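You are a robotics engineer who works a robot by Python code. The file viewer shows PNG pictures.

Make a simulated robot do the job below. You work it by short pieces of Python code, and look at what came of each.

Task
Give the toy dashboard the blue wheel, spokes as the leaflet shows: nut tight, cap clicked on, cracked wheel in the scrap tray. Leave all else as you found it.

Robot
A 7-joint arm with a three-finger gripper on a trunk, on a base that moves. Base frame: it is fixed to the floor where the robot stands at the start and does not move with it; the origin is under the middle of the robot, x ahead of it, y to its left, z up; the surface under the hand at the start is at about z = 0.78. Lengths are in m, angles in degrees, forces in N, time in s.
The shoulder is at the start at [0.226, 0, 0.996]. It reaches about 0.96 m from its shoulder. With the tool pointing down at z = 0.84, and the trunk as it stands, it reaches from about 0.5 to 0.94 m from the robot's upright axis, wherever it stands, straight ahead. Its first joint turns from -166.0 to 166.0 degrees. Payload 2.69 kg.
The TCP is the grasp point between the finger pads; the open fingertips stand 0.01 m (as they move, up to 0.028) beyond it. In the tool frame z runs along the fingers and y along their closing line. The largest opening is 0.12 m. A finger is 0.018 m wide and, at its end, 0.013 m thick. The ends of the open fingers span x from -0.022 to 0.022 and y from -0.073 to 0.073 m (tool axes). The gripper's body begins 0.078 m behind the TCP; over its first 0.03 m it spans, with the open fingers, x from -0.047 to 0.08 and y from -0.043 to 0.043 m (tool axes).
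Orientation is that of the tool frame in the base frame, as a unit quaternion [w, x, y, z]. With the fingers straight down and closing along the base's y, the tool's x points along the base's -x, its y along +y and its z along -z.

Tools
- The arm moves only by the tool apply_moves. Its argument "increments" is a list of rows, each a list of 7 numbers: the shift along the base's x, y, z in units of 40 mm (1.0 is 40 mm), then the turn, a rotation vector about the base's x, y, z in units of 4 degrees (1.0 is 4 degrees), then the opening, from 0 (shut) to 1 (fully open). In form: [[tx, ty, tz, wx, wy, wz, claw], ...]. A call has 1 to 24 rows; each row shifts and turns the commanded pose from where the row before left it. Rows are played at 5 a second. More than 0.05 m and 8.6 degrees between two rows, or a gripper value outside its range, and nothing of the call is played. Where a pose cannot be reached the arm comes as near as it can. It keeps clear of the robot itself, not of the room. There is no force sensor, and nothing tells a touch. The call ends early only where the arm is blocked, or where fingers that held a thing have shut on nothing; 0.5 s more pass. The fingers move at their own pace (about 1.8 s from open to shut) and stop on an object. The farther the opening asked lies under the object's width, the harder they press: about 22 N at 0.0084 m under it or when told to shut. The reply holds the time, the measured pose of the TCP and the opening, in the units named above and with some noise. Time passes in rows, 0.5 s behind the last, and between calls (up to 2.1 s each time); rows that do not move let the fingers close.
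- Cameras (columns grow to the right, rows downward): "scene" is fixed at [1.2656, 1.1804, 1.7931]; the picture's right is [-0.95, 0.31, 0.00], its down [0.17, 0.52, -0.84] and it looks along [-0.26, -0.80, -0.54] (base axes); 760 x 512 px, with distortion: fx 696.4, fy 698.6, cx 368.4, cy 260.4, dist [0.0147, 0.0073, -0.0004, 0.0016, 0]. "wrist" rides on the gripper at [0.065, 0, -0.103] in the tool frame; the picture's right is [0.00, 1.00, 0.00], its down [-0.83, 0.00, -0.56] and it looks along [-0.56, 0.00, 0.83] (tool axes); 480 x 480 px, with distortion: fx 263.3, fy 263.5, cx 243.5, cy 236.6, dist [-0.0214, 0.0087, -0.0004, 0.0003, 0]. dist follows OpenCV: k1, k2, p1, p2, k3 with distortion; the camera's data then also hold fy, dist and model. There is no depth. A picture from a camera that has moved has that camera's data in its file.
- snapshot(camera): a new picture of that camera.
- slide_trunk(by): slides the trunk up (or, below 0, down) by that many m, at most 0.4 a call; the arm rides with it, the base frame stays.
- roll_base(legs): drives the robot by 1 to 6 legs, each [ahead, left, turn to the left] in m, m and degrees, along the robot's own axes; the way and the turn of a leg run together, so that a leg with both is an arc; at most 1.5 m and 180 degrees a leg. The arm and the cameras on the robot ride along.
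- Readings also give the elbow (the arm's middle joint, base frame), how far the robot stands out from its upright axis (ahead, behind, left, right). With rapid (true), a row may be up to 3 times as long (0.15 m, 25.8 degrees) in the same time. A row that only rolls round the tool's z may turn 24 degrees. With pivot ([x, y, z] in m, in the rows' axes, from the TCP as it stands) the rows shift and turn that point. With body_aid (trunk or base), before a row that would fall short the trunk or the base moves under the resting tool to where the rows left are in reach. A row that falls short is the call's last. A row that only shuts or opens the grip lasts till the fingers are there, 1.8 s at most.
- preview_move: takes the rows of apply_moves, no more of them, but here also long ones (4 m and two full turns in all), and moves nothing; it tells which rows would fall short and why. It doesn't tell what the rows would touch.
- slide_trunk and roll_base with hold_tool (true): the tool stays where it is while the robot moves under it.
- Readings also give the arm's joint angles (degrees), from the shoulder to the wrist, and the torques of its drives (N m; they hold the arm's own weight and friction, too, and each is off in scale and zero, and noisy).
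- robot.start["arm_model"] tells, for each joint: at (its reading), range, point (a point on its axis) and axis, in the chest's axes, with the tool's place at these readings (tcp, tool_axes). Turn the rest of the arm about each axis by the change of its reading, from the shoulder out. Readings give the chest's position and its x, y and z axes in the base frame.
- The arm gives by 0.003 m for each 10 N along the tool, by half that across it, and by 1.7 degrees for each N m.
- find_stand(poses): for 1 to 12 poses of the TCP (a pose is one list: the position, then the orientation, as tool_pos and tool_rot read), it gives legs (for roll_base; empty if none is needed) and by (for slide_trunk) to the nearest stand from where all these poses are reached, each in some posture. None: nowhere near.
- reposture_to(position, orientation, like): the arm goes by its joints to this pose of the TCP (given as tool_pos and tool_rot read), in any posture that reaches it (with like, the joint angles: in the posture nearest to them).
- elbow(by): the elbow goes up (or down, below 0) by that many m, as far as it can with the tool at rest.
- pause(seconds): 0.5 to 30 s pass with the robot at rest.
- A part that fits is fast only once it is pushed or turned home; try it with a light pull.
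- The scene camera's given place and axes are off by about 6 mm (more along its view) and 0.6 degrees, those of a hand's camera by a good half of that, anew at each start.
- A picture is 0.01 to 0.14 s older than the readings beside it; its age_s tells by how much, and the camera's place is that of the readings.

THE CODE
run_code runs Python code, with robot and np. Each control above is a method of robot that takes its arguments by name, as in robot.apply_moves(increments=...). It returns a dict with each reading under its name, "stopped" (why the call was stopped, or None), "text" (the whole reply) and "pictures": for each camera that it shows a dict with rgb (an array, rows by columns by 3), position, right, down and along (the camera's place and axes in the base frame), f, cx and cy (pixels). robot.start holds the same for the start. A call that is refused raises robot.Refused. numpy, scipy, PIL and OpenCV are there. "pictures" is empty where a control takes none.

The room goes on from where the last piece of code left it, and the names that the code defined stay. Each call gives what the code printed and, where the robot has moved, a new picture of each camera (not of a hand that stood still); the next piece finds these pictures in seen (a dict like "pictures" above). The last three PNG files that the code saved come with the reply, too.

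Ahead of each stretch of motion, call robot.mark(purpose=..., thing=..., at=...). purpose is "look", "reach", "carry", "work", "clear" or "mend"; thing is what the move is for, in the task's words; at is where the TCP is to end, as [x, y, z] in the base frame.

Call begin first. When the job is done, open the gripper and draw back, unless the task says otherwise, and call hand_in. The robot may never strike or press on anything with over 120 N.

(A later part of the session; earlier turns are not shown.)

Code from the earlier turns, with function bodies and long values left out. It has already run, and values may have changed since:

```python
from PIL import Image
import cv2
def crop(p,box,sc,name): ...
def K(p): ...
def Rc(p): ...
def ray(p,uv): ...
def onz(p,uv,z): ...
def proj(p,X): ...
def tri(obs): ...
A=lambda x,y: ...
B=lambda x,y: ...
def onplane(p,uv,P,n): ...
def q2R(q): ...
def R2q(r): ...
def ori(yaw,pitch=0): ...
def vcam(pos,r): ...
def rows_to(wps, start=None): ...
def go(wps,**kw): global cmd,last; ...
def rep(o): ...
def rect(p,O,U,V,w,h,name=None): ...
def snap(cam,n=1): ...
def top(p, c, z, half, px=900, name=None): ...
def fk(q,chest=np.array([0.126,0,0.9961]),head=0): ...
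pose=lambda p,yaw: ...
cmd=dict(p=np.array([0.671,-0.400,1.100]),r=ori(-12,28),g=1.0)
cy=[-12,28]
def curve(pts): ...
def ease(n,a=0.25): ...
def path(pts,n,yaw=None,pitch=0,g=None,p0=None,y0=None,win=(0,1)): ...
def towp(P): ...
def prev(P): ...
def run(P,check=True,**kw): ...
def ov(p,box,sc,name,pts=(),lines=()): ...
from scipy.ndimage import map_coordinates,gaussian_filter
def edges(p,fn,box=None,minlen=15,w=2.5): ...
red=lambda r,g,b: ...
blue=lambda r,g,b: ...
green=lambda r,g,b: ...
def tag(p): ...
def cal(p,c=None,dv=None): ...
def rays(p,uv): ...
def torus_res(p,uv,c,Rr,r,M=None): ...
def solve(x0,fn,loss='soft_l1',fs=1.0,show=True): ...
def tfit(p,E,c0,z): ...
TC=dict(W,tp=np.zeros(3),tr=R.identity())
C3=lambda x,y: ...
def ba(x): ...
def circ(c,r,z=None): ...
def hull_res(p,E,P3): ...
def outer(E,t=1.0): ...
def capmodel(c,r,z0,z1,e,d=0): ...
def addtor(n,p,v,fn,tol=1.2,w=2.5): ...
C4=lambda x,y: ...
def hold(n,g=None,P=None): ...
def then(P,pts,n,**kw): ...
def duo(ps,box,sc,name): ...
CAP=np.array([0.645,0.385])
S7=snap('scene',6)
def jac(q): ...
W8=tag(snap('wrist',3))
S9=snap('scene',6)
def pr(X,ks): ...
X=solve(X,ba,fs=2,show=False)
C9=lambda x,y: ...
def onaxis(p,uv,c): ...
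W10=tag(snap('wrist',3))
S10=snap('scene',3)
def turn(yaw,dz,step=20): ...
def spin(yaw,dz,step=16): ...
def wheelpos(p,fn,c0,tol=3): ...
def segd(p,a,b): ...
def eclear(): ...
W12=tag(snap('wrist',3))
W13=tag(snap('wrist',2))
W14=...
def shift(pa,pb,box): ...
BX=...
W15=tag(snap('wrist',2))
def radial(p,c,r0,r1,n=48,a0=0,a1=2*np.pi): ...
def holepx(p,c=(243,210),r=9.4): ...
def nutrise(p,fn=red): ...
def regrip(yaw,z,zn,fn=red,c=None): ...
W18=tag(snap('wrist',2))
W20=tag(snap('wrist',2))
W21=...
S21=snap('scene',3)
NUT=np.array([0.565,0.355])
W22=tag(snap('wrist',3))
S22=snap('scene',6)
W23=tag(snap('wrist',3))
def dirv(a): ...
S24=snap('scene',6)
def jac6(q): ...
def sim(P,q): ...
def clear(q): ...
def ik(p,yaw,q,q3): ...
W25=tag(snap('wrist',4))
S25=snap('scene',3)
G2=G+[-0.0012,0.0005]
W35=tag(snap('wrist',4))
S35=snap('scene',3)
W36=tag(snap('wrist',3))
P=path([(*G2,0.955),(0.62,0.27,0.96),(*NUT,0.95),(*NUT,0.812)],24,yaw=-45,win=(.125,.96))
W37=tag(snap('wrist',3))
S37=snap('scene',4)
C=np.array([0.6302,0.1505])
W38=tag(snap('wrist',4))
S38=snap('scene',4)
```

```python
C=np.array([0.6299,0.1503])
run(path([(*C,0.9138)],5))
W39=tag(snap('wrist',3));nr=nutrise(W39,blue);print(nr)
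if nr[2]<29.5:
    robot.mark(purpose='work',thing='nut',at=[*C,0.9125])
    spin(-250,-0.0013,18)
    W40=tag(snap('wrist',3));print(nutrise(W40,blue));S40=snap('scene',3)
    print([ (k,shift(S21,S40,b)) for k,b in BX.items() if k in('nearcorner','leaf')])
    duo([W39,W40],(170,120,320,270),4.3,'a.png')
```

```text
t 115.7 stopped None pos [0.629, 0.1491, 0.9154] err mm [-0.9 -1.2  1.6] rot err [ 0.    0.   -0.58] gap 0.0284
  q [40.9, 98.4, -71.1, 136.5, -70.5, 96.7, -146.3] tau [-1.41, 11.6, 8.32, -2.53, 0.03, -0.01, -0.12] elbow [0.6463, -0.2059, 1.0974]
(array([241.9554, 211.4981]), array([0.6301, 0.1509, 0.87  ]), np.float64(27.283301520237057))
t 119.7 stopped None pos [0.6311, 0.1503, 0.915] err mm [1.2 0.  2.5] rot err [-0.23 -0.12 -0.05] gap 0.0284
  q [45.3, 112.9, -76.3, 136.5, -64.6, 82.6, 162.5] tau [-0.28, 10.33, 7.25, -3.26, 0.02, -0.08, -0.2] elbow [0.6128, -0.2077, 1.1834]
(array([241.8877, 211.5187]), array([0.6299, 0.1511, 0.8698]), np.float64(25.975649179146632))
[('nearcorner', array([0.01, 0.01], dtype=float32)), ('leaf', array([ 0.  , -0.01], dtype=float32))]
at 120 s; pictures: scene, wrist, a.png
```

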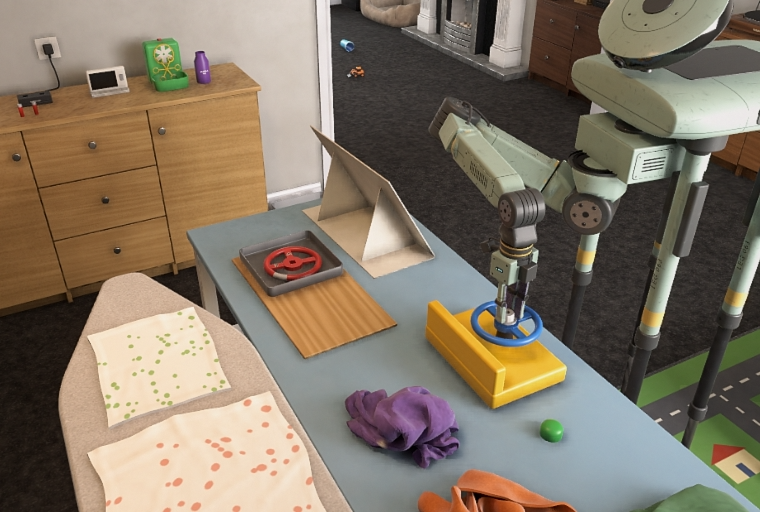

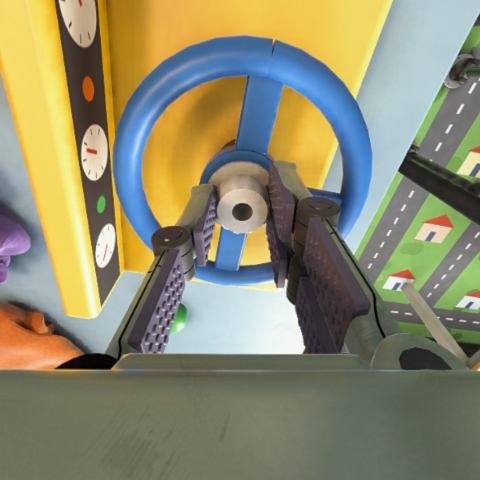

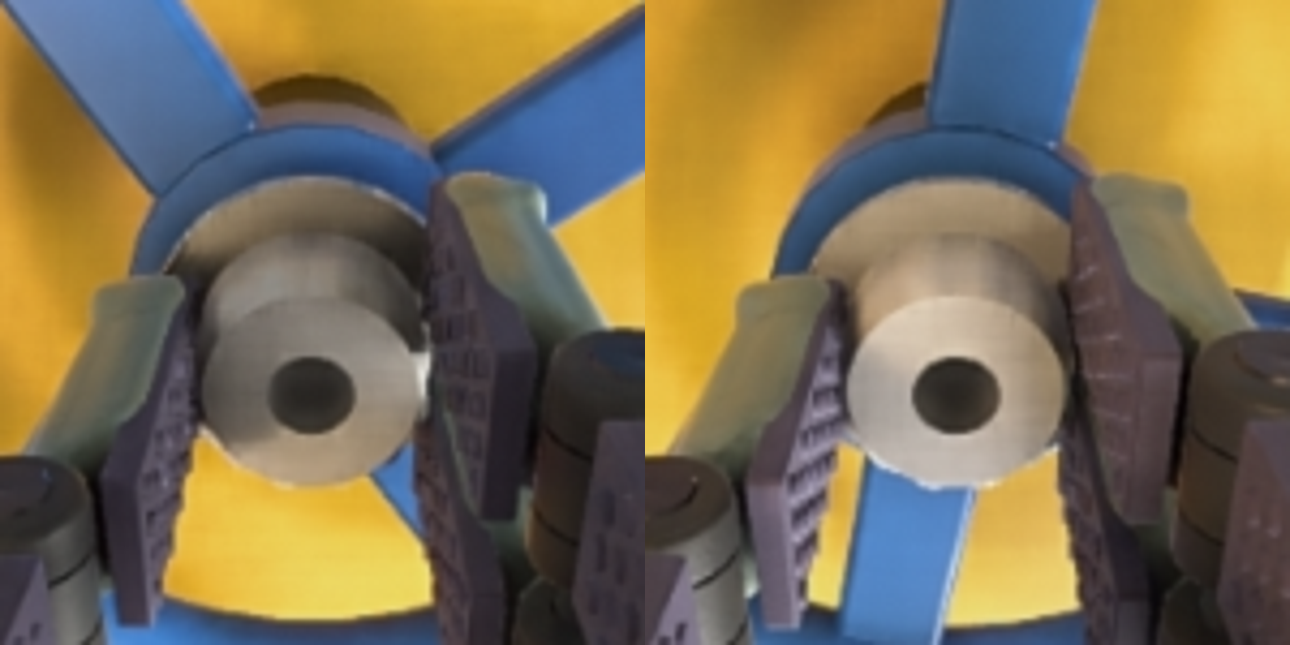

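```python
def rewind(yaw,z):
    p0=cmd['p'];g=0.037/.12;P=[(p0,cy[0],0,g)];n=int(np.ceil(abs(yaw-cy[0])/23.5))
    P+=[(p0+(np.r_[C,z]-p0)*(i+1)/n,cy[0]+(yaw-cy[0])*(i+1)/n,0,g) for i in range(n)]
    return run(P+hold(1,None,P)+hold(1,0,P))
tot=315
for z in (0.9140,0.9127,0.9114):
    robot.mark(purpose='work',thing='nut',at=[*C,z-0.0018])
    rewind(65,z)
    o=spin(-250,-0.0018,18);tot+=315
    W41=tag(snap('wrist',3));S41=snap('scene',3);nr=nutrise(W41,blue);sh=shift(S21,S41,BX['nearcorner']);print(tot,nr,sh,eclear())
    if abs(o['joint torques'][6]+.18)>.15 or np.abs(sh).max()>.5 or nr[2]<22.3: break
duo([W10,W41],(195,135,295,245),6,'a.png')
```

```text
t 124.1 stopped None pos [0.6314, 0.1504, 0.9152] err mm [1.5 0.1 1.2] rot err [-0.13 -0.22 -0.16] gap 0.0284
  q [40.2, 96.2, -70.5, 136.5, -71.6, 98.7, -146.0] tau [-0.67, 12.18, 9.08, -2.33, 0.28, 0.14, -0.13] elbow [0.6502, -0.2046, 1.0877]
t 128.1 stopped None pos [0.6308, 0.1498, 0.9134] err mm [ 0.9 -0.5  1.2] rot err [ 0.12 -0.23 -0.78] gap 0.0284
  q [45.0, 111.0, -76.0, 136.8, -66.0, 83.7, 163.9] tau [0.49, 11.19, 8.01, -3.21, 0.44, 0.61, -0.11] elbow [0.6168, -0.2116, 1.1728]
630 (array([243.022 , 211.1762]), array([0.6293, 0.1503, 0.8706]), np.float64(25.492676464639818)) [-0.01  0.02] 0.1948251583490349
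t 132.7 stopped None pos [0.6308, 0.1495, 0.9129] err mm [ 0.9 -0.8  0.2] rot err [-0.04 -0.16 -0.48] gap 0.0284
  q [39.9, 95.2, -70.4, 136.7, -72.2, 99.5, -145.5] tau [-0.93, 12.38, 8.86, -2.11, 0.57, -0.03, -0.11] elbow [0.6526, -0.2034, 1.078]
t 136.8 stopped None pos [0.63, 0.1504, 0.9114] err mm [0.1 0.1 0.5] rot err [ 0.31 -0.36 -0.88] gap 0.0284
  q [45.3, 112.6, -76.7, 136.8, -65.3, 82.2, 163.4] tau [-0.13, 10.65, 7.56, -3.12, 0.41, 0.02, -0.14] elbow [0.6131, -0.21, 1.1802]
945 (array([243.1449, 211.9364]), array([0.6293, 0.1503, 0.8711]), np.float64(24.659378300874945)) [0. 0.] 0.2026457947747653
t 141.4 stopped None pos [0.6302, 0.151, 0.9123] err mm [0.3 0.7 0.9] rot err [-0.19 -0.12 -0.73] gap 0.0284
  q [40.5, 96.9, -71.0, 136.7, -71.5, 97.8, -145.8] tau [-0.17, 11.22, 7.59, -2.1, 0.0, 0.27, -0.3] elbow [0.6469, -0.207, 1.0882]
t 145.6 stopped None pos [0.6322, 0.1494, 0.9108] err mm [ 2.3 -0.9  1.2] rot err [-0.16 -0.03 -0.78] gap 0.0284
  q [44.7, 110.7, -76.2, 136.7, -66.1, 84.1, 164.0] tau [-0.52, 9.98, 6.45, -2.22, 0.34, -0.35, -0.16] elbow [0.6182, -0.2094, 1.1672]
1260 (array([242.2746, 212.4041]), array([0.6298, 0.1508, 0.8699]), np.float64(24.387837780852628)) [0.   0.01] 0.19040123002063794
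at 146 s; pictures: scene, wrist, a.png
```

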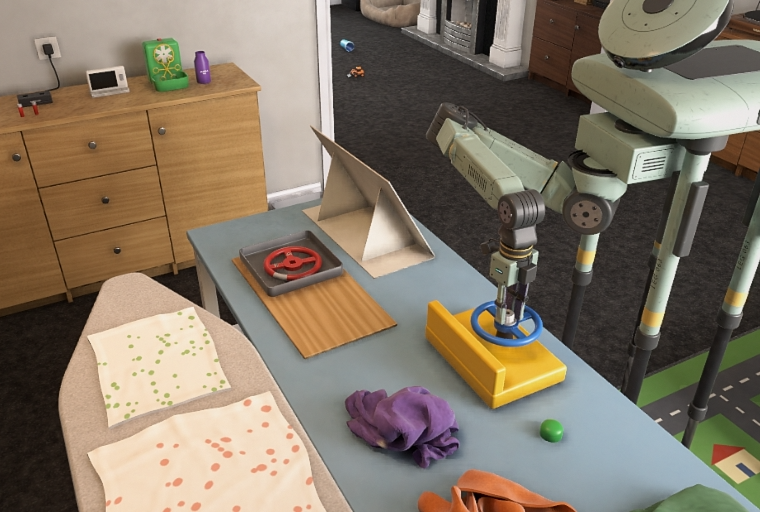

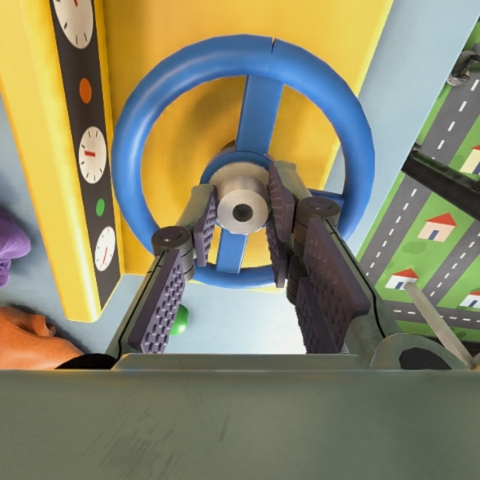

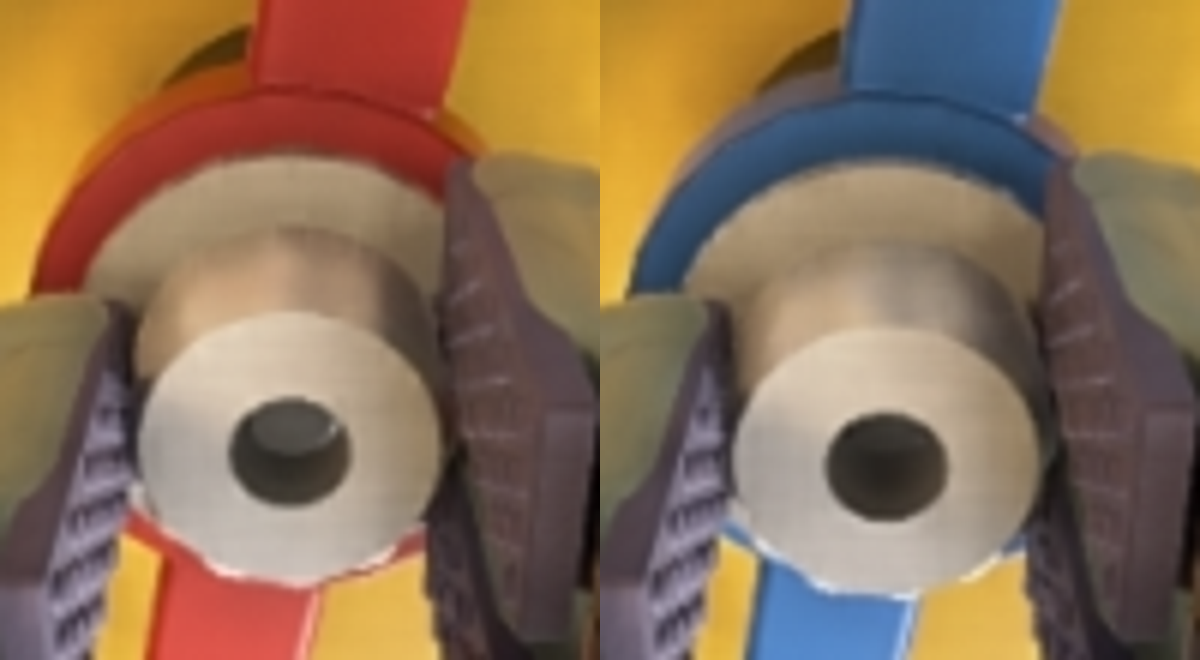

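```python
W42=tag(snap('wrist',12));S42=snap('scene',12)
def holeim(p,sc=12):
    c,r=holepx(p);I=np.asarray(p['rgb']).astype(np.float32).mean(2)
    M=np.array([[1/sc,0,c[0]-12],[0,1/sc,c[1]-12]]);im=cv2.warpAffine(I,M,(24*sc,24*sc),flags=cv2.INTER_CUBIC|cv2.WARP_INVERSE_MAP)
    yy,xx=np.mgrid[:24*sc,:24*sc];m=np.hypot(xx/sc-12,yy/sc-12)<7.3;lo,hi=np.percentile(im[m],[1,99])
    return np.clip((im-lo)/(hi-lo)*200,0,255).astype(np.uint8)
Image.fromarray(np.vstack([np.hstack([holeim(p) for p in r]) for r in ([W10,W13,W15,W18],[W20,W39,W40,W42])])).save('a.png')
duo([S10,S40,S42],(488,300,528,345),10,'b.png')
```

```text
at 146 s; pictures: a.png, b.png
```

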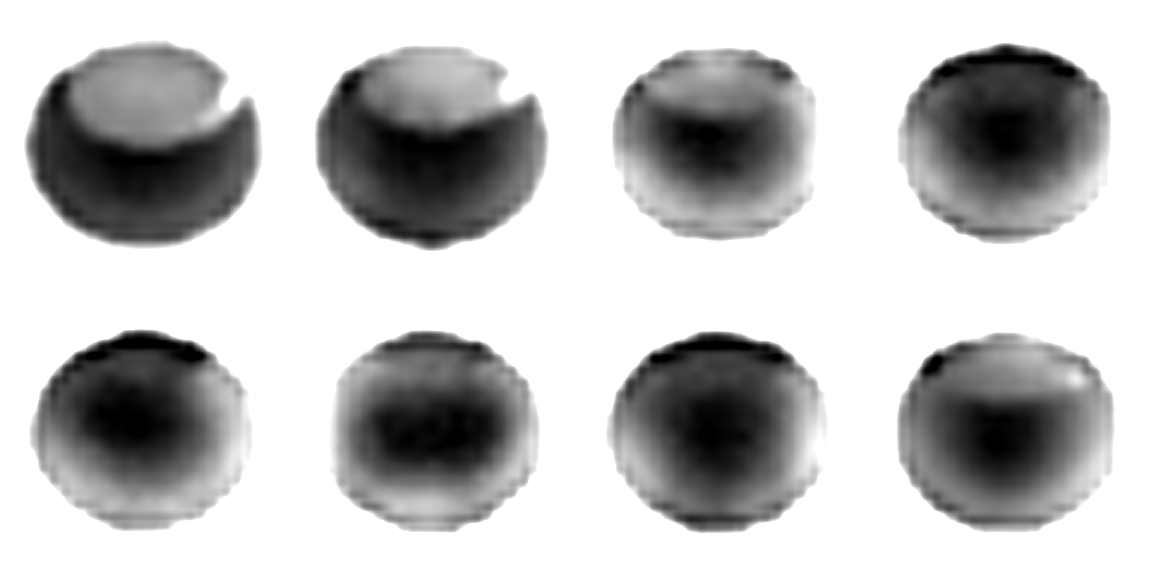

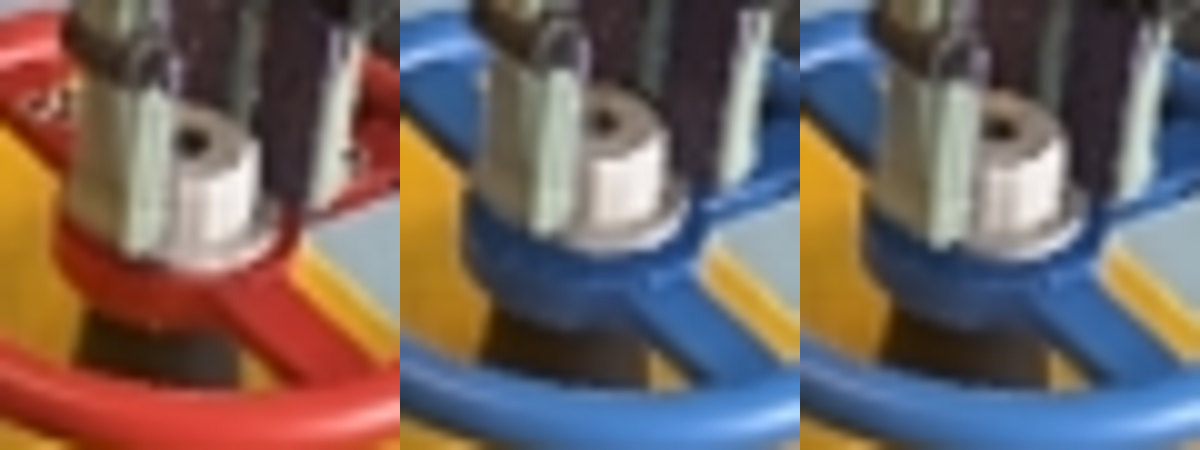

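```python
def rewind(yaw,z):
    p0=cmd['p'];g=0.038/.12;p1=np.r_[C,z];P=[(p0,cy[0],0,g),(p1,cy[0],0,g)];n=int(np.ceil(abs(yaw-cy[0])/23.5))
    P+=[(p1,cy[0]+(yaw-cy[0])*(i+1)/n,0,g) for i in range(n)]
    return run(P+hold(1,None,P)+hold(1,0,P))
robot.mark(purpose='work',thing='nut',at=[*C,0.912])
rewind(65,0.9138)
W43=tag(snap('wrist',6));print(nutrise(W43,blue))
spin(-250,-0.0016,18)
W44=tag(snap('wrist',6));S44=snap('scene',6);print(nutrise(W44,blue),shift(S21,S44,BX['nearcorner']))
Image.fromarray(np.vstack([np.hstack([holeim(p) for p in r]) for r in ([W10,W13,W14,W15],[W42,W43,W44,W12])])).save('a.png')
duo([S10,S42,S44],(488,300,528,345),10,'b.png')
```

```text
t 150.2 stopped None pos [0.6307, 0.1503, 0.9121] err mm [ 0.8  0.  -1.7] rot err [ 0.06 -0.1  -0.48] gap 0.0284
  q [39.8, 94.6, -70.2, 136.6, -72.3, 100.1, -145.3] tau [-0.26, 11.96, 9.79, -2.6, 0.12, 0.18, -0.13] elbow [0.6553, -0.201, 1.074]
(array([243.0342, 210.7698]), array([0.6295, 0.151 , 0.8725]), np.float64(24.383990176947478))
t 154.2 stopped None pos [0.6296, 0.1501, 0.9132] err mm [-0.3 -0.2  1. ] rot err [-0.04 -0.25 -0.78] gap 0.0284
  q [45.0, 112.2, -76.5, 136.7, -65.4, 82.8, 163.4] tau [-0.06, 10.94, 7.84, -3.24, 0.43, -0.16, -0.13] elbow [0.6156, -0.2079, 1.1772]
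(array([243.0077, 210.777 ]), array([0.6293, 0.1507, 0.8721]), np.float64(22.958231426509656)) [-0.01  0.02]
at 154 s; pictures: scene, wrist, a.png, b.png
```

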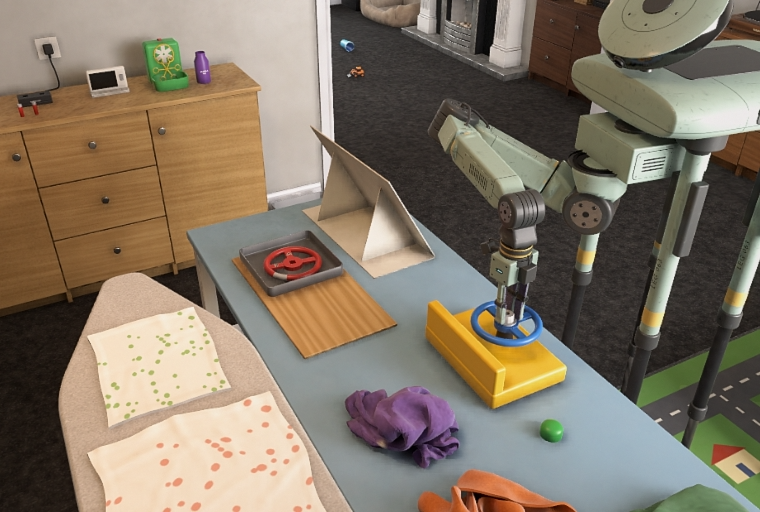

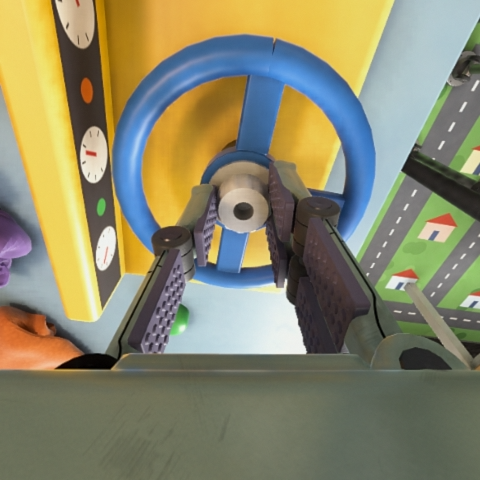

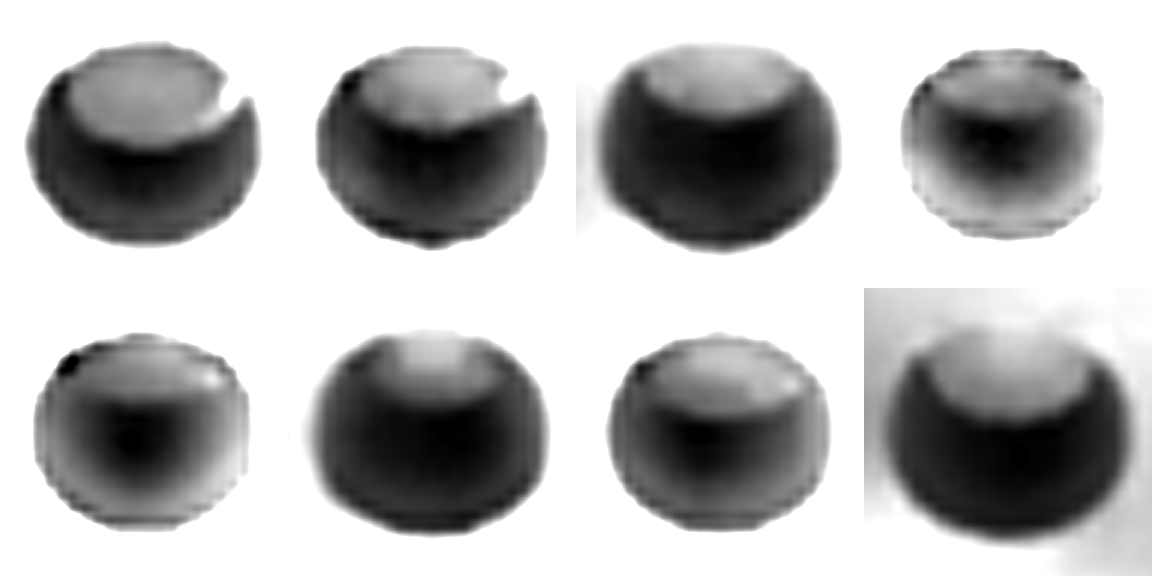

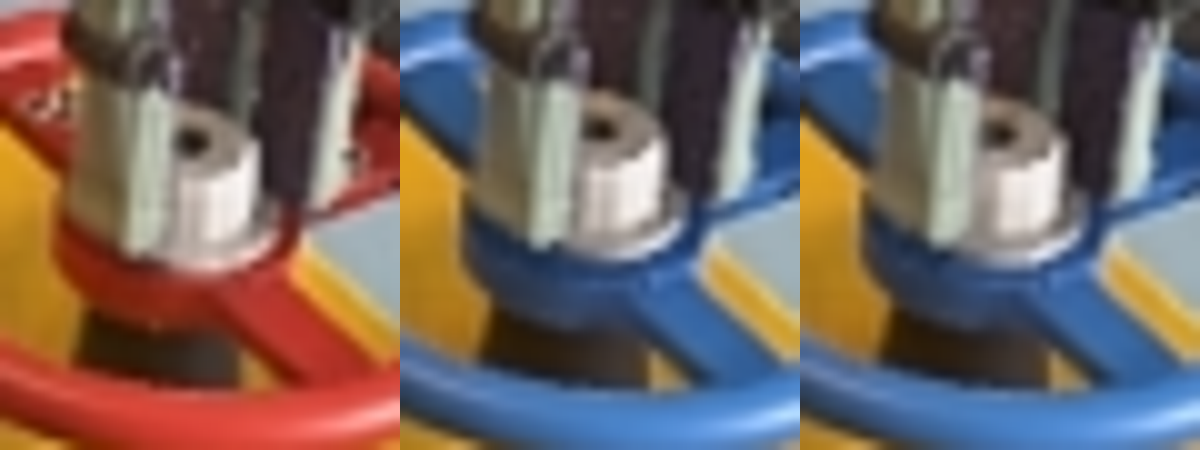

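```python
def rewind(yaw,z):
    p0=cmd['p'];g=0.038/.12;p1=np.r_[C,z];P=[]
    if z-p0[2]>0.0012: P+=[(p1,cy[0],0,None)];p0=p1
    P+=[(p0,cy[0],0,g)];n=int(np.ceil(abs(yaw-cy[0])/23.5))
    P+=[(p1,cy[0]+(yaw-cy[0])*(i+1)/n,0,g) for i in range(n)]
    return run(P+hold(1,None,P)+hold(1,0,P))
robot.mark(purpose='work',thing='nut',at=[*C,0.9095])
rewind(65,0.9122)
for yaw,dz in [(-170,-0.0022),(-210,-0.0002),(-250,-0.0002)]:
    o=spin(yaw,dz,18)
    W45=tag(snap('wrist',6));S45=snap('scene',4);sh=shift(S21,S45,BX['nearcorner']);print(nutrise(W45,blue),sh)
    if o['joint torques'][6]+.16>.15 or np.abs(sh).max()>.5: break
Image.fromarray(np.hstack([holeim(p) for p in [W10,W13,W44,W45]])).save('a.png')
duo([S10,S44,S45],(488,300,528,345),10,'b.png')
```

```text
t 158.6 stopped None pos [0.6296, 0.15, 0.9128] err mm [-0.3 -0.3  0.6] rot err [-0.25 -0.03 -0.32] gap 0.0284
  q [40.3, 96.3, -71.2, 136.7, -72.0, 98.3, -145.9] tau [-0.3, 12.12, 9.26, -2.88, 0.07, 0.28, -0.11] elbow [0.6524, -0.2042, 1.0832]
t 161.9 stopped None pos [0.6304, 0.1512, 0.9105] err mm [0.5 0.9 0.5] rot err [ 0.36 -0.2  -0.6 ] gap 0.0284
  q [44.1, 108.0, -75.5, 136.9, -67.5, 86.1, 85.0] tau [-0.07, 9.99, 7.63, -3.62, -0.2, 0.01, -0.1] elbow [0.6237, -0.2117, 1.154]
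(array([243.0888, 210.7786]), array([0.63  , 0.1501, 0.8716]), np.float64(22.313661374792183)) [-0.02  0.01]
t 163.0 stopped None pos [0.6308, 0.1511, 0.9103] err mm [0.9 0.8 0.5] rot err [ 0.27 -0.31 -0.74] gap 0.0284
  q [44.3, 108.3, -75.6, 137.0, -67.4, 85.8, 125.0] tau [-0.44, 10.93, 7.36, -3.41, 0.07, 0.62, -0.11] elbow [0.6232, -0.2115, 1.1561]
(array([243.0626, 210.8584]), array([0.6296, 0.1501, 0.8715]), np.float64(22.00643008938108)) [-0.02  0.02]
t 163.9 stopped None pos [0.6295, 0.1507, 0.9097] err mm [-0.4  0.4  0.1] rot err [ 0.06 -0.32 -0.72] gap 0.0284
  q [44.8, 111.1, -76.6, 136.9, -66.3, 83.4, 164.0] tau [-0.53, 10.0, 7.88, -3.21, 0.0, 0.06, -0.12] elbow [0.6188, -0.2102, 1.1752]
(array([243.0976, 210.831 ]), array([0.6293, 0.1504, 0.8713]), np.float64(21.68804973860139)) [-0.01  0.01]
at 164 s; pictures: scene, wrist, a.png, b.png
```

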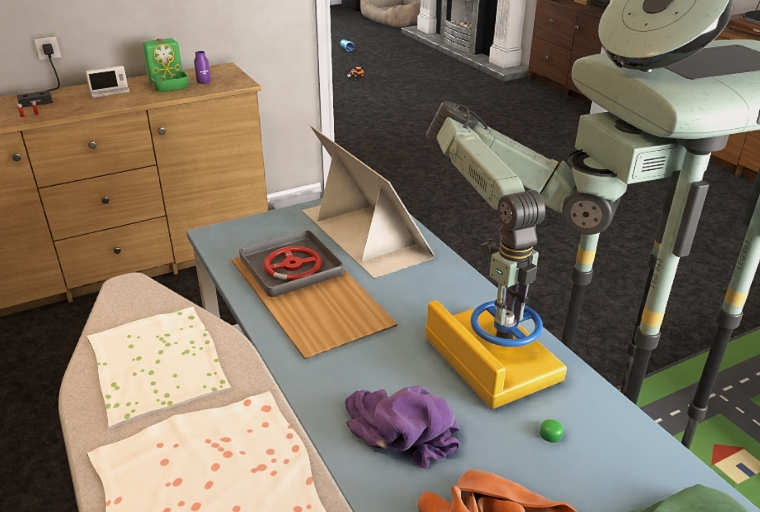

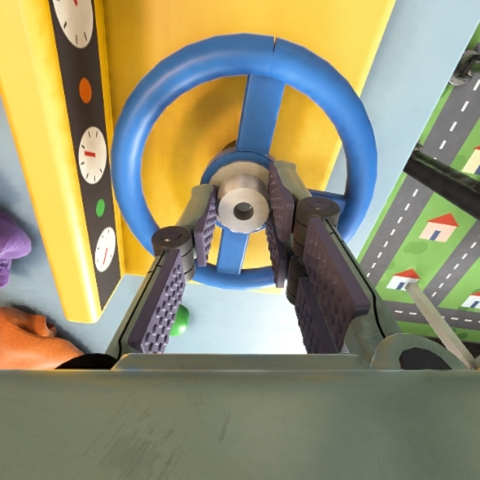

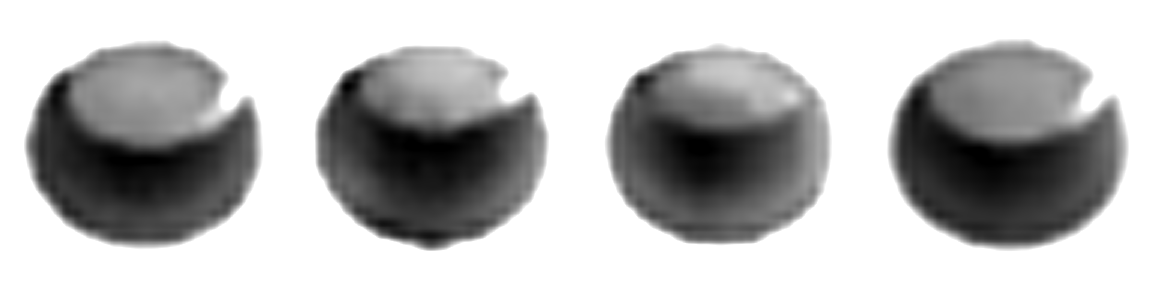

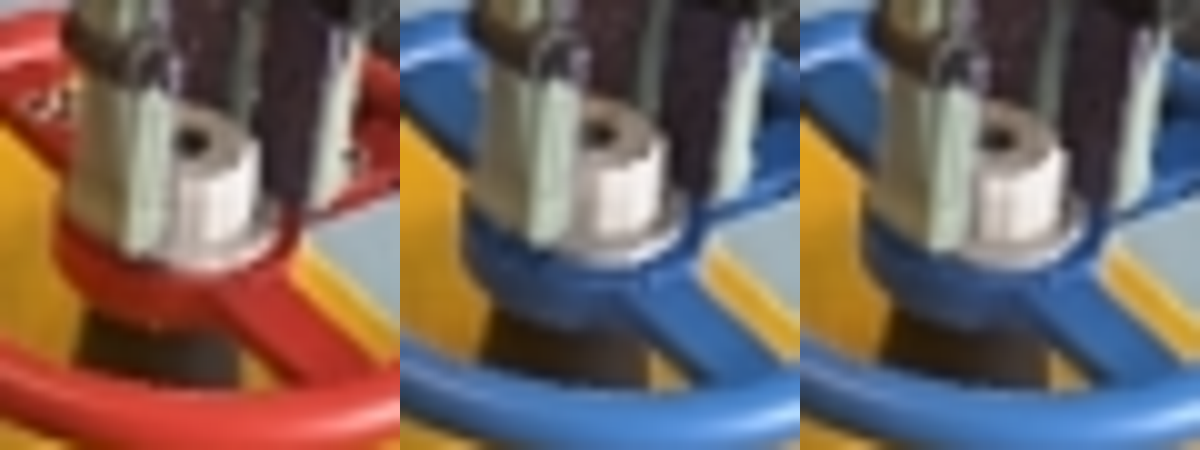

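```python
robot.mark(purpose='work',thing='nut',at=[*C,0.9085])
rewind(-65,0.9107)
first=True
for yaw in [-105,-125,-145,-165,-185,-205,-225,-245]:
    o=spin(yaw,-0.002 if first else -0.0001,14);first=False
    W46=tag(snap('wrist',4));S46=snap('scene',3);sh=shift(S21,S46,BX['nearcorner']);print(yaw,nutrise(W46,blue),sh)
    if o['joint torques'][6]+.13>.13 or np.abs(sh).max()>.5: break
Image.fromarray(np.hstack([holeim(p) for p in [W10,W45,W46]])).save('a.png')
duo([W45,W46],(195,135,295,245),6,'b.png')
```

```text
t 167.3 stopped None pos [0.6304, 0.149, 0.909] err mm [ 0.5 -1.3 -1.7] rot err [-0.13  0.22 -0.35] gap 0.0284
  q [40.2, 95.3, -71.2, 136.6, -72.1, 98.8, -16.0] tau [-0.65, 12.28, 9.65, -3.01, -0.09, -0.21, -0.13] elbow [0.6498, -0.204, 1.0778]
t 168.5 stopped None pos [0.6301, 0.1492, 0.9088] err mm [ 0.2 -1.1  0.1] rot err [-0.03  0.41 -0.37] gap 0.0284
  q [42.1, 101.0, -73.4, 136.7, -70.0, 93.0, 22.2] tau [-0.09, 11.48, 8.5, -4.02, -0.66, -0.5, -0.05] elbow [0.6427, -0.2087, 1.1137]
-105 (array([242.5924, 210.58  ]), array([0.6304, 0.1514, 0.8713]), np.float64(23.269877260630235)) [-0.01  0.01]
t 169.2 stopped None pos [0.6294, 0.15, 0.9096] err mm [-0.5 -0.3  1. ] rot err [0.1  0.31 0.03] gap 0.0284
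  q [42.9, 104.1, -74.4, 136.7, -68.8, 90.0, 40.7] tau [-0.28, 11.05, 8.0, -3.97, -0.51, -0.43, -0.1] elbow [0.6337, -0.2128, 1.1316]
-125 (array([242.7352, 211.2074]), array([0.6304, 0.1509, 0.8714]), np.float64(23.07239427578145)) [-0.01  0.02]
t 169.9 stopped None pos [0.6303, 0.151, 0.9082] err mm [ 0.4  0.7 -0.3] rot err [0.18 0.18 0.02] gap 0.0284
  q [43.8, 107.4, -75.5, 136.7, -67.6, 86.8, 59.4] tau [-0.14, 11.29, 7.4, -2.35, 0.57, 0.05, 0.01] elbow [0.6283, -0.2108, 1.1488]
-145 (array([242.607 , 212.7348]), array([0.6296, 0.1503, 0.8715]), np.float64(22.51898419474818)) [-0.01  0.02]
at 170 s; pictures: scene, wrist, a.png, b.png
```

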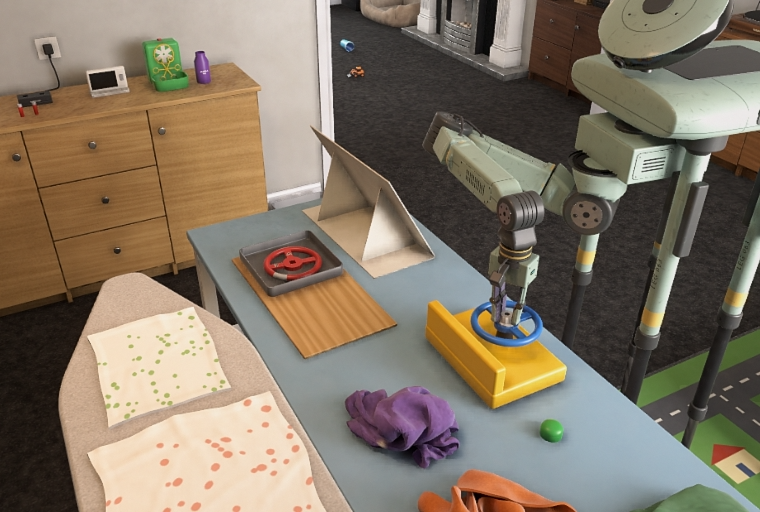

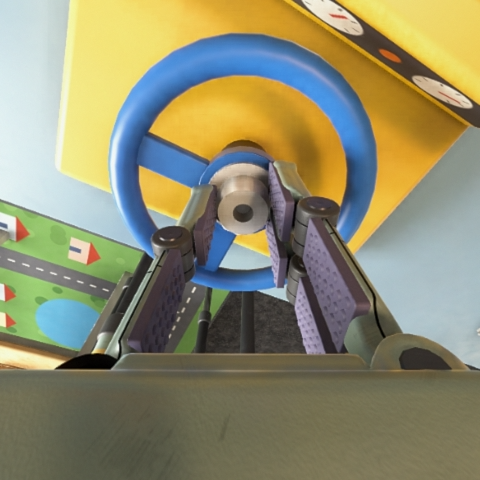

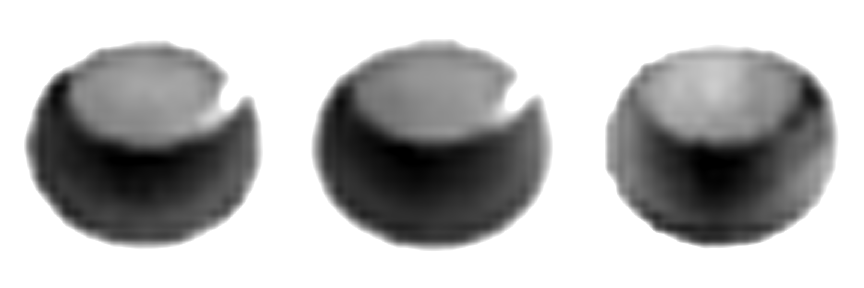

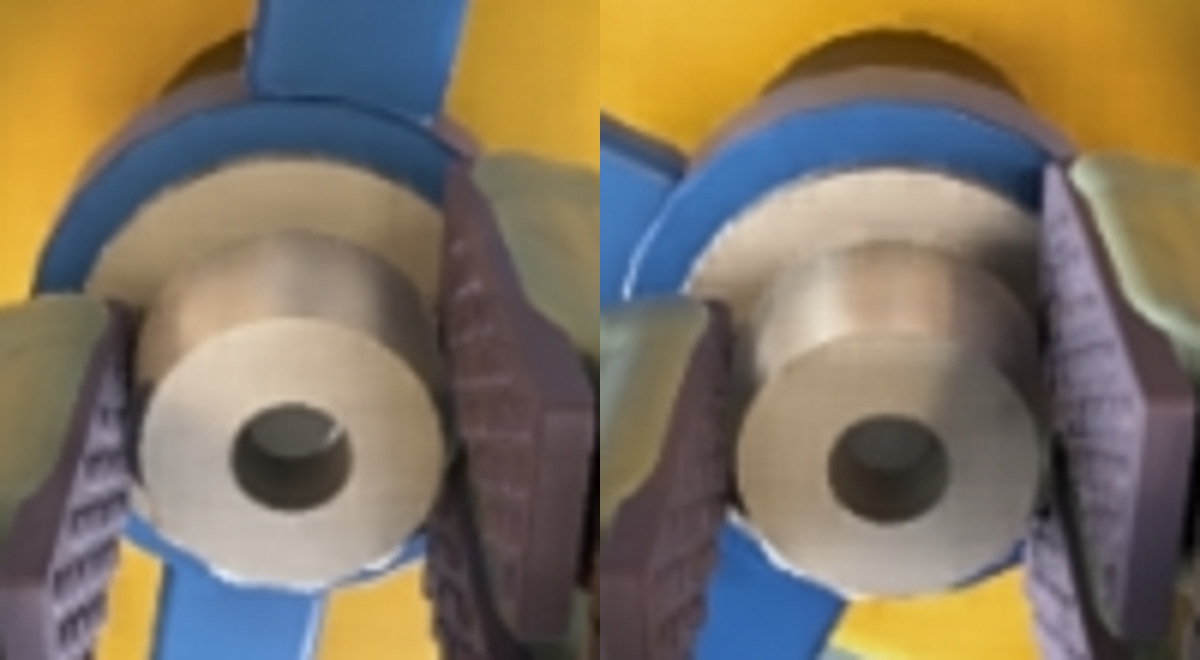

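```python
W46=tag(snap('wrist',12))
def nutview(p,z=0.016,half=0.017,px=560):
    t=dict(cal(TC));t['rgb']=p['rgb'];c,r=holepx(p);o=onz(t,c,z)
    return rect(t,(o[0]+half,o[1]-half,z),(0,2*half,0),(-2*half,0,0),px,px),t,o
def facets(p,z,r,a0,a1):
    im,t,o=nutview(p);I=np.asarray(p['rgb']).astype(float);A_=np.radians(np.arange(a0,a1,1.));rs=np.arange(r-.0013,r+.0013,.00005);out=[]
    for a in A_:
        uv=proj(t,np.c_[o[0]+rs*np.cos(a),o[1]+rs*np.sin(a),np.full(len(rs),z)])
        prf=np.stack([map_coordinates(I[...,k],[uv[:,1],uv[:,0]],order=3,prefilter=False) for k in range(3)],1)
        d=np.linalg.norm(np.diff(prf,axis=0),axis=1)**3;out.append((d*(rs[1:]+rs[:-1])/2).sum()/d.sum())
    out=np.array(out)*1000;out-=np.polyval(np.polyfit(A_,out,5),A_);return A_,out
for n,p in dict(W10=W10,W22=W22,W45=W45,W46=W46).items():
    for z,r,a0,a1 in [(0.016,0.0142,125,235),(0.0325,0.0213,-60,42)]:
        A_,o_=facets(p,z,r,a0,a1);sp={N:np.mean(o_*np.exp(-1j*N*A_))*2 for N in (12,16,18,20,24,28,32,36,40,48)}
        print(n,z,{N:(round(abs(v),3).item(),round(np.degrees(np.angle(v)))) for N,v in sp.items()})
Image.fromarray(np.hstack([nutview(p)[0] for p in (W45,W46)])).save('a.png')
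```

```text
W10 0.016 {12: (0.209, 42), 16: (0.023, -10), 18: (0.064, 131), 20: (0.064, 124), 24: (0.043, -30), 28: (0.046, 144), 32: (0.029, 7), 36: (0.034, -134), 40: (0.057, 45), 48: (0.037, 94)}
W10 0.0325 {12: (0.052, -161), 16: (0.023, 104), 18: (0.052, 15), 20: (0.093, 4), 24: (0.011, 113), 28: (0.033, 158), 32: (0.027, -56), 36: (0.016, 64), 40: (0.008, 173), 48: (0.008, 103)}
W22 0.016 {12: (0.116, -175), 16: (0.031, -25), 18: (0.056, -33), 20: (0.013, -175), 24: (0.013, 54), 28: (0.003, 157), 32: (0.002, 97), 36: (0.015, 56), 40: (0.004, -87), 48: (0.006, -142)}
W22 0.0325 {12: (0.029, -36), 16: (0.019, 4), 18: (0.021, -14), 20: (0.03, 1), 24: (0.008, 119), 28: (0.013, -48), 32: (0.015, -3), 36: (0.004, 103), 40: (0.011, 144), 48: (0.015, 178)}
W45 0.016 {12: (0.111, 112), 16: (0.112, -26), 18: (0.033, 90), 20: (0.048, 118), 24: (0.069, 7), 28: (0.066, 153), 32: (0.021, 99), 36: (0.05, -141), 40: (0.017, 22), 48: (0.024, 69)}
W45 0.0325 {12: (0.041, 75), 16: (0.102, -177), 18: (0.071, -145), 20: (0.02, -39), 24: (0.018, -160), 28: (0.011, 89), 32: (0.022, -126), 36: (0.026, 74), 40: (0.009, -78), 48: (0.028, 60)}
W46 0.016 {12: (0.178, -157), 16: (0.087, 68), 18: (0.036, 64), 20: (0.029, -151), 24: (0.056, 33), 28: (0.037, -141), 32: (0.005, 67), 36: (0.016, 78), 40: (0.017, -150), 48: (0.004, -169)}
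W46 0.0325 {12: (0.067, -81), 16: (0.063, 34), 18: (0.059, 48), 20: (0.017, 138), 24: (0.015, 179), 28: (0.033, 36), 32: (0.035, -88), 36: (0.041, 38), 40: (0.026, -65), 48: (0.045, -56)}
at 170 s; pictures: a.png
```

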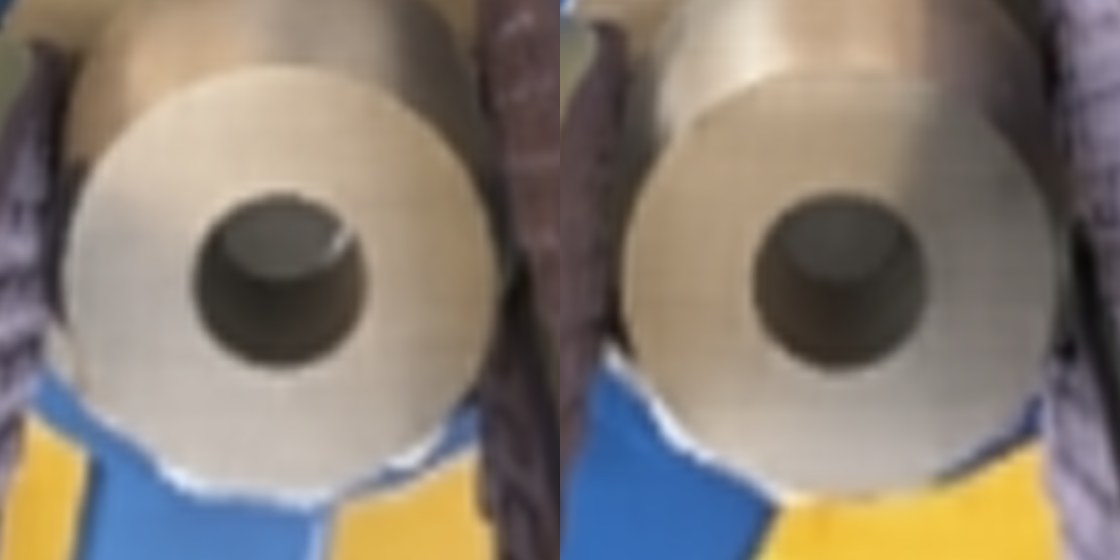

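```python
def lobes(p):
    A_,o_=facets(p,0.016,0.0142,125,235);v=np.mean(o_*np.exp(-1j*12*A_))*2;return round(abs(v),3),round(np.degrees(np.angle(v)))
o=spin(-160,-0.0001,7.5)
W47=tag(snap('wrist',12));S47=snap('scene',3);print(nutrise(W47,blue),shift(S21,S47,BX['nearcorner']),lobes(W46),lobes(W47))
Image.fromarray(np.hstack([nutview(p)[0] for p in (W46,W47)])).save('a.png')
```

```text
t 170.7 stopped None pos [0.6298, 0.1507, 0.908] err mm [-0.1  0.4 -0.4] rot err [ 0.25 -0.07  0.51] gap 0.0284
  q [44.4, 109.4, -76.1, 136.8, -66.8, 84.9, 73.4] tau [-0.19, 11.48, 7.8, -4.24, -0.47, 0.14, 0.2] elbow [0.6203, -0.2125, 1.1604]
(array([242.7098, 211.8373]), array([0.63  , 0.1505, 0.8716]), np.float64(22.05654061247997)) [-0.01  0.03] (np.float64(0.178), -157) (np.float64(0.161), 1)
at 171 s; pictures: scene, wrist, a.png
```

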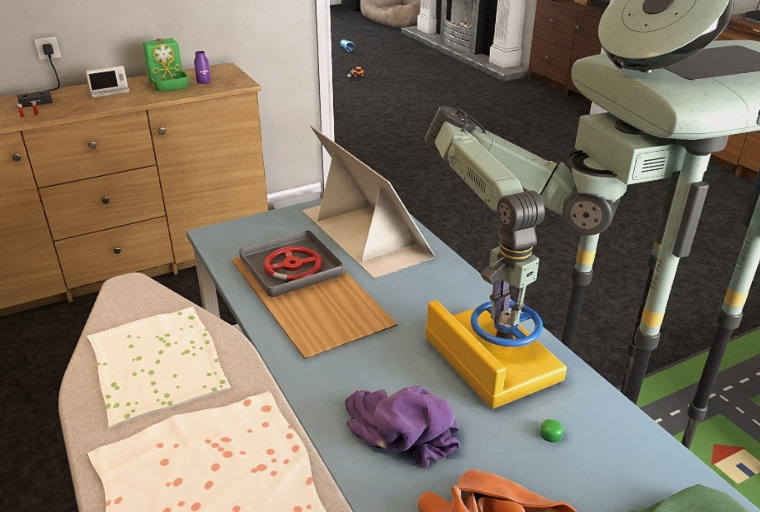

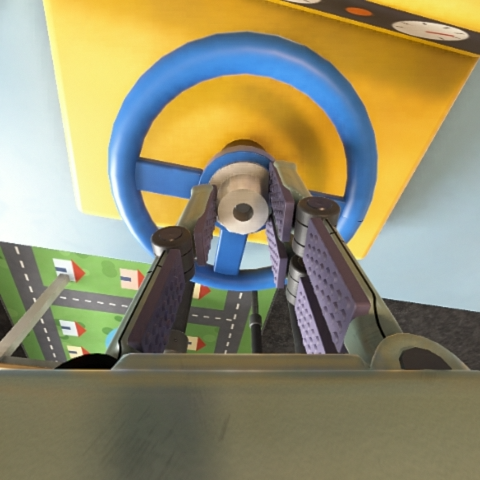

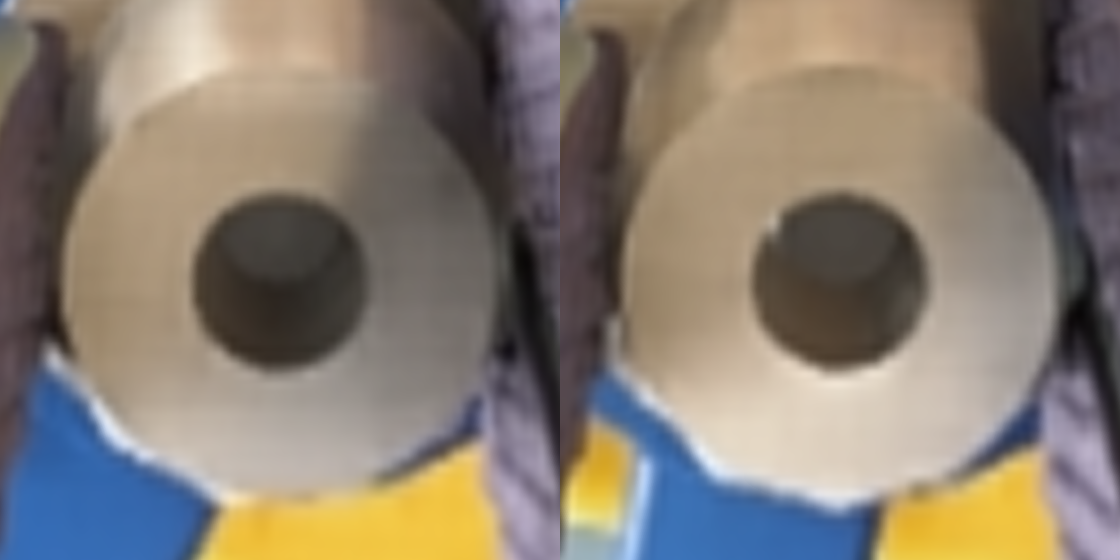

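```python
o=spin(-175,0,7.5)
W48=tag(snap('wrist',12));S48=snap('scene',3);l=lobes(W48);print(nutrise(W48,blue),shift(S21,S48,BX['nearcorner']),l,(l[1]+12*(-174.5)+180)%360-180)
Image.fromarray(np.hstack([nutview(p)[0] for p in (W47,W48)])).save('a.png')
print(shift(S9,S48,(536,415,568,447)))
```

```text
t 171.6 stopped None pos [0.6307, 0.1509, 0.9079] err mm [ 0.8  0.6 -0.5] rot err [0.23 0.01 0.27] gap 0.0284
  q [44.1, 108.4, -76.0, 136.9, -67.5, 85.6, 88.9] tau [0.51, 11.02, 7.2, -2.55, 0.36, 0.16, 0.18] elbow [0.6247, -0.2123, 1.1555]
(array([242.9693, 213.3335]), array([0.6293, 0.1502, 0.8716]), np.float64(22.234664593312804)) [-0.01  0.03] (np.float64(0.183), 177) -117.0
[-0.  0.]
at 172 s; pictures: scene, wrist, a.png
```

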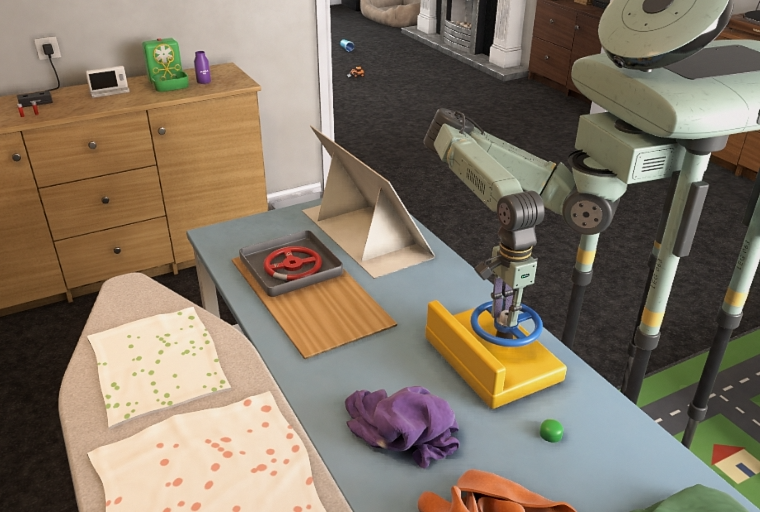

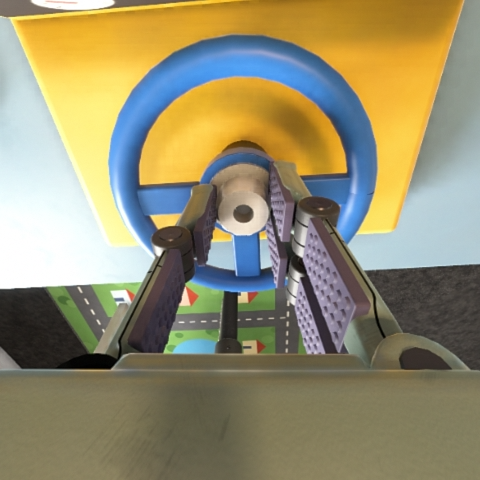

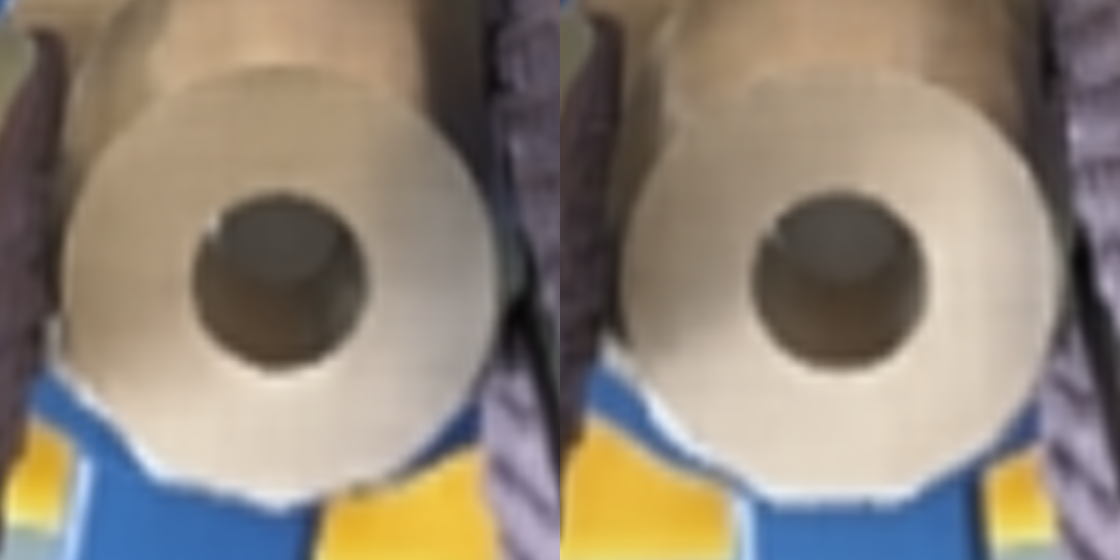

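```python
robot.mark(purpose='clear',thing='nut',at=[float(v) for v in cmd['p']])
run(hold(1,0.054/.12))
W49=tag(snap('wrist',6));print(nutrise(W49,blue),lobes(W49),onz(cal(W49),holepx(W49)[0],0.8932))
robot.mark(purpose='reach',thing='cap',at=[*CAP,0.811])
run(path([(*C,0.96),(0.635,0.24,0.965),(*CAP,0.95),(*CAP,0.811)],15))
W50=tag(snap('wrist',3));S50=snap('scene',6)
duo([W8,W50],(170,130,320,280),4,'a.png');duo([S7,S50],(485,298,530,343),13,'b.png')
```

```text
t 172.4 stopped None pos [0.6314, 0.1496, 0.9072] err mm [ 1.5 -0.7 -1.2] rot err [ 0.23 -0.1  -0.3 ] gap 0.0536
  q [44.3, 108.4, -76.2, 137.1, -67.7, 85.4, 89.4] tau [-0.66, 11.58, 9.35, -3.05, 0.3, 0.17, -0.12] elbow [0.6246, -0.2085, 1.1559]
(array([241.1232, 214.1567]), array([0.6296, 0.1511, 0.8734]), np.float64(22.1435285703957)) (np.float64(0.239), 180) [0.6284 0.1507 0.8932]
t 175.8 stopped None pos [0.645, 0.385, 0.8093] err mm [ 0.   0.  -1.7] rot err [ 0.23 -0.1  -0.3 ] gap 0.0536
  q [0.6, 99.5, -95.5, 108.1, -82.7, 81.7, 101.8] tau [-0.67, 16.38, 11.8, -1.55, 0.36, 0.22, -0.22] elbow [0.7127, 0.0316, 1.0922]
at 176 s; pictures: scene, wrist, a.png, b.png
```

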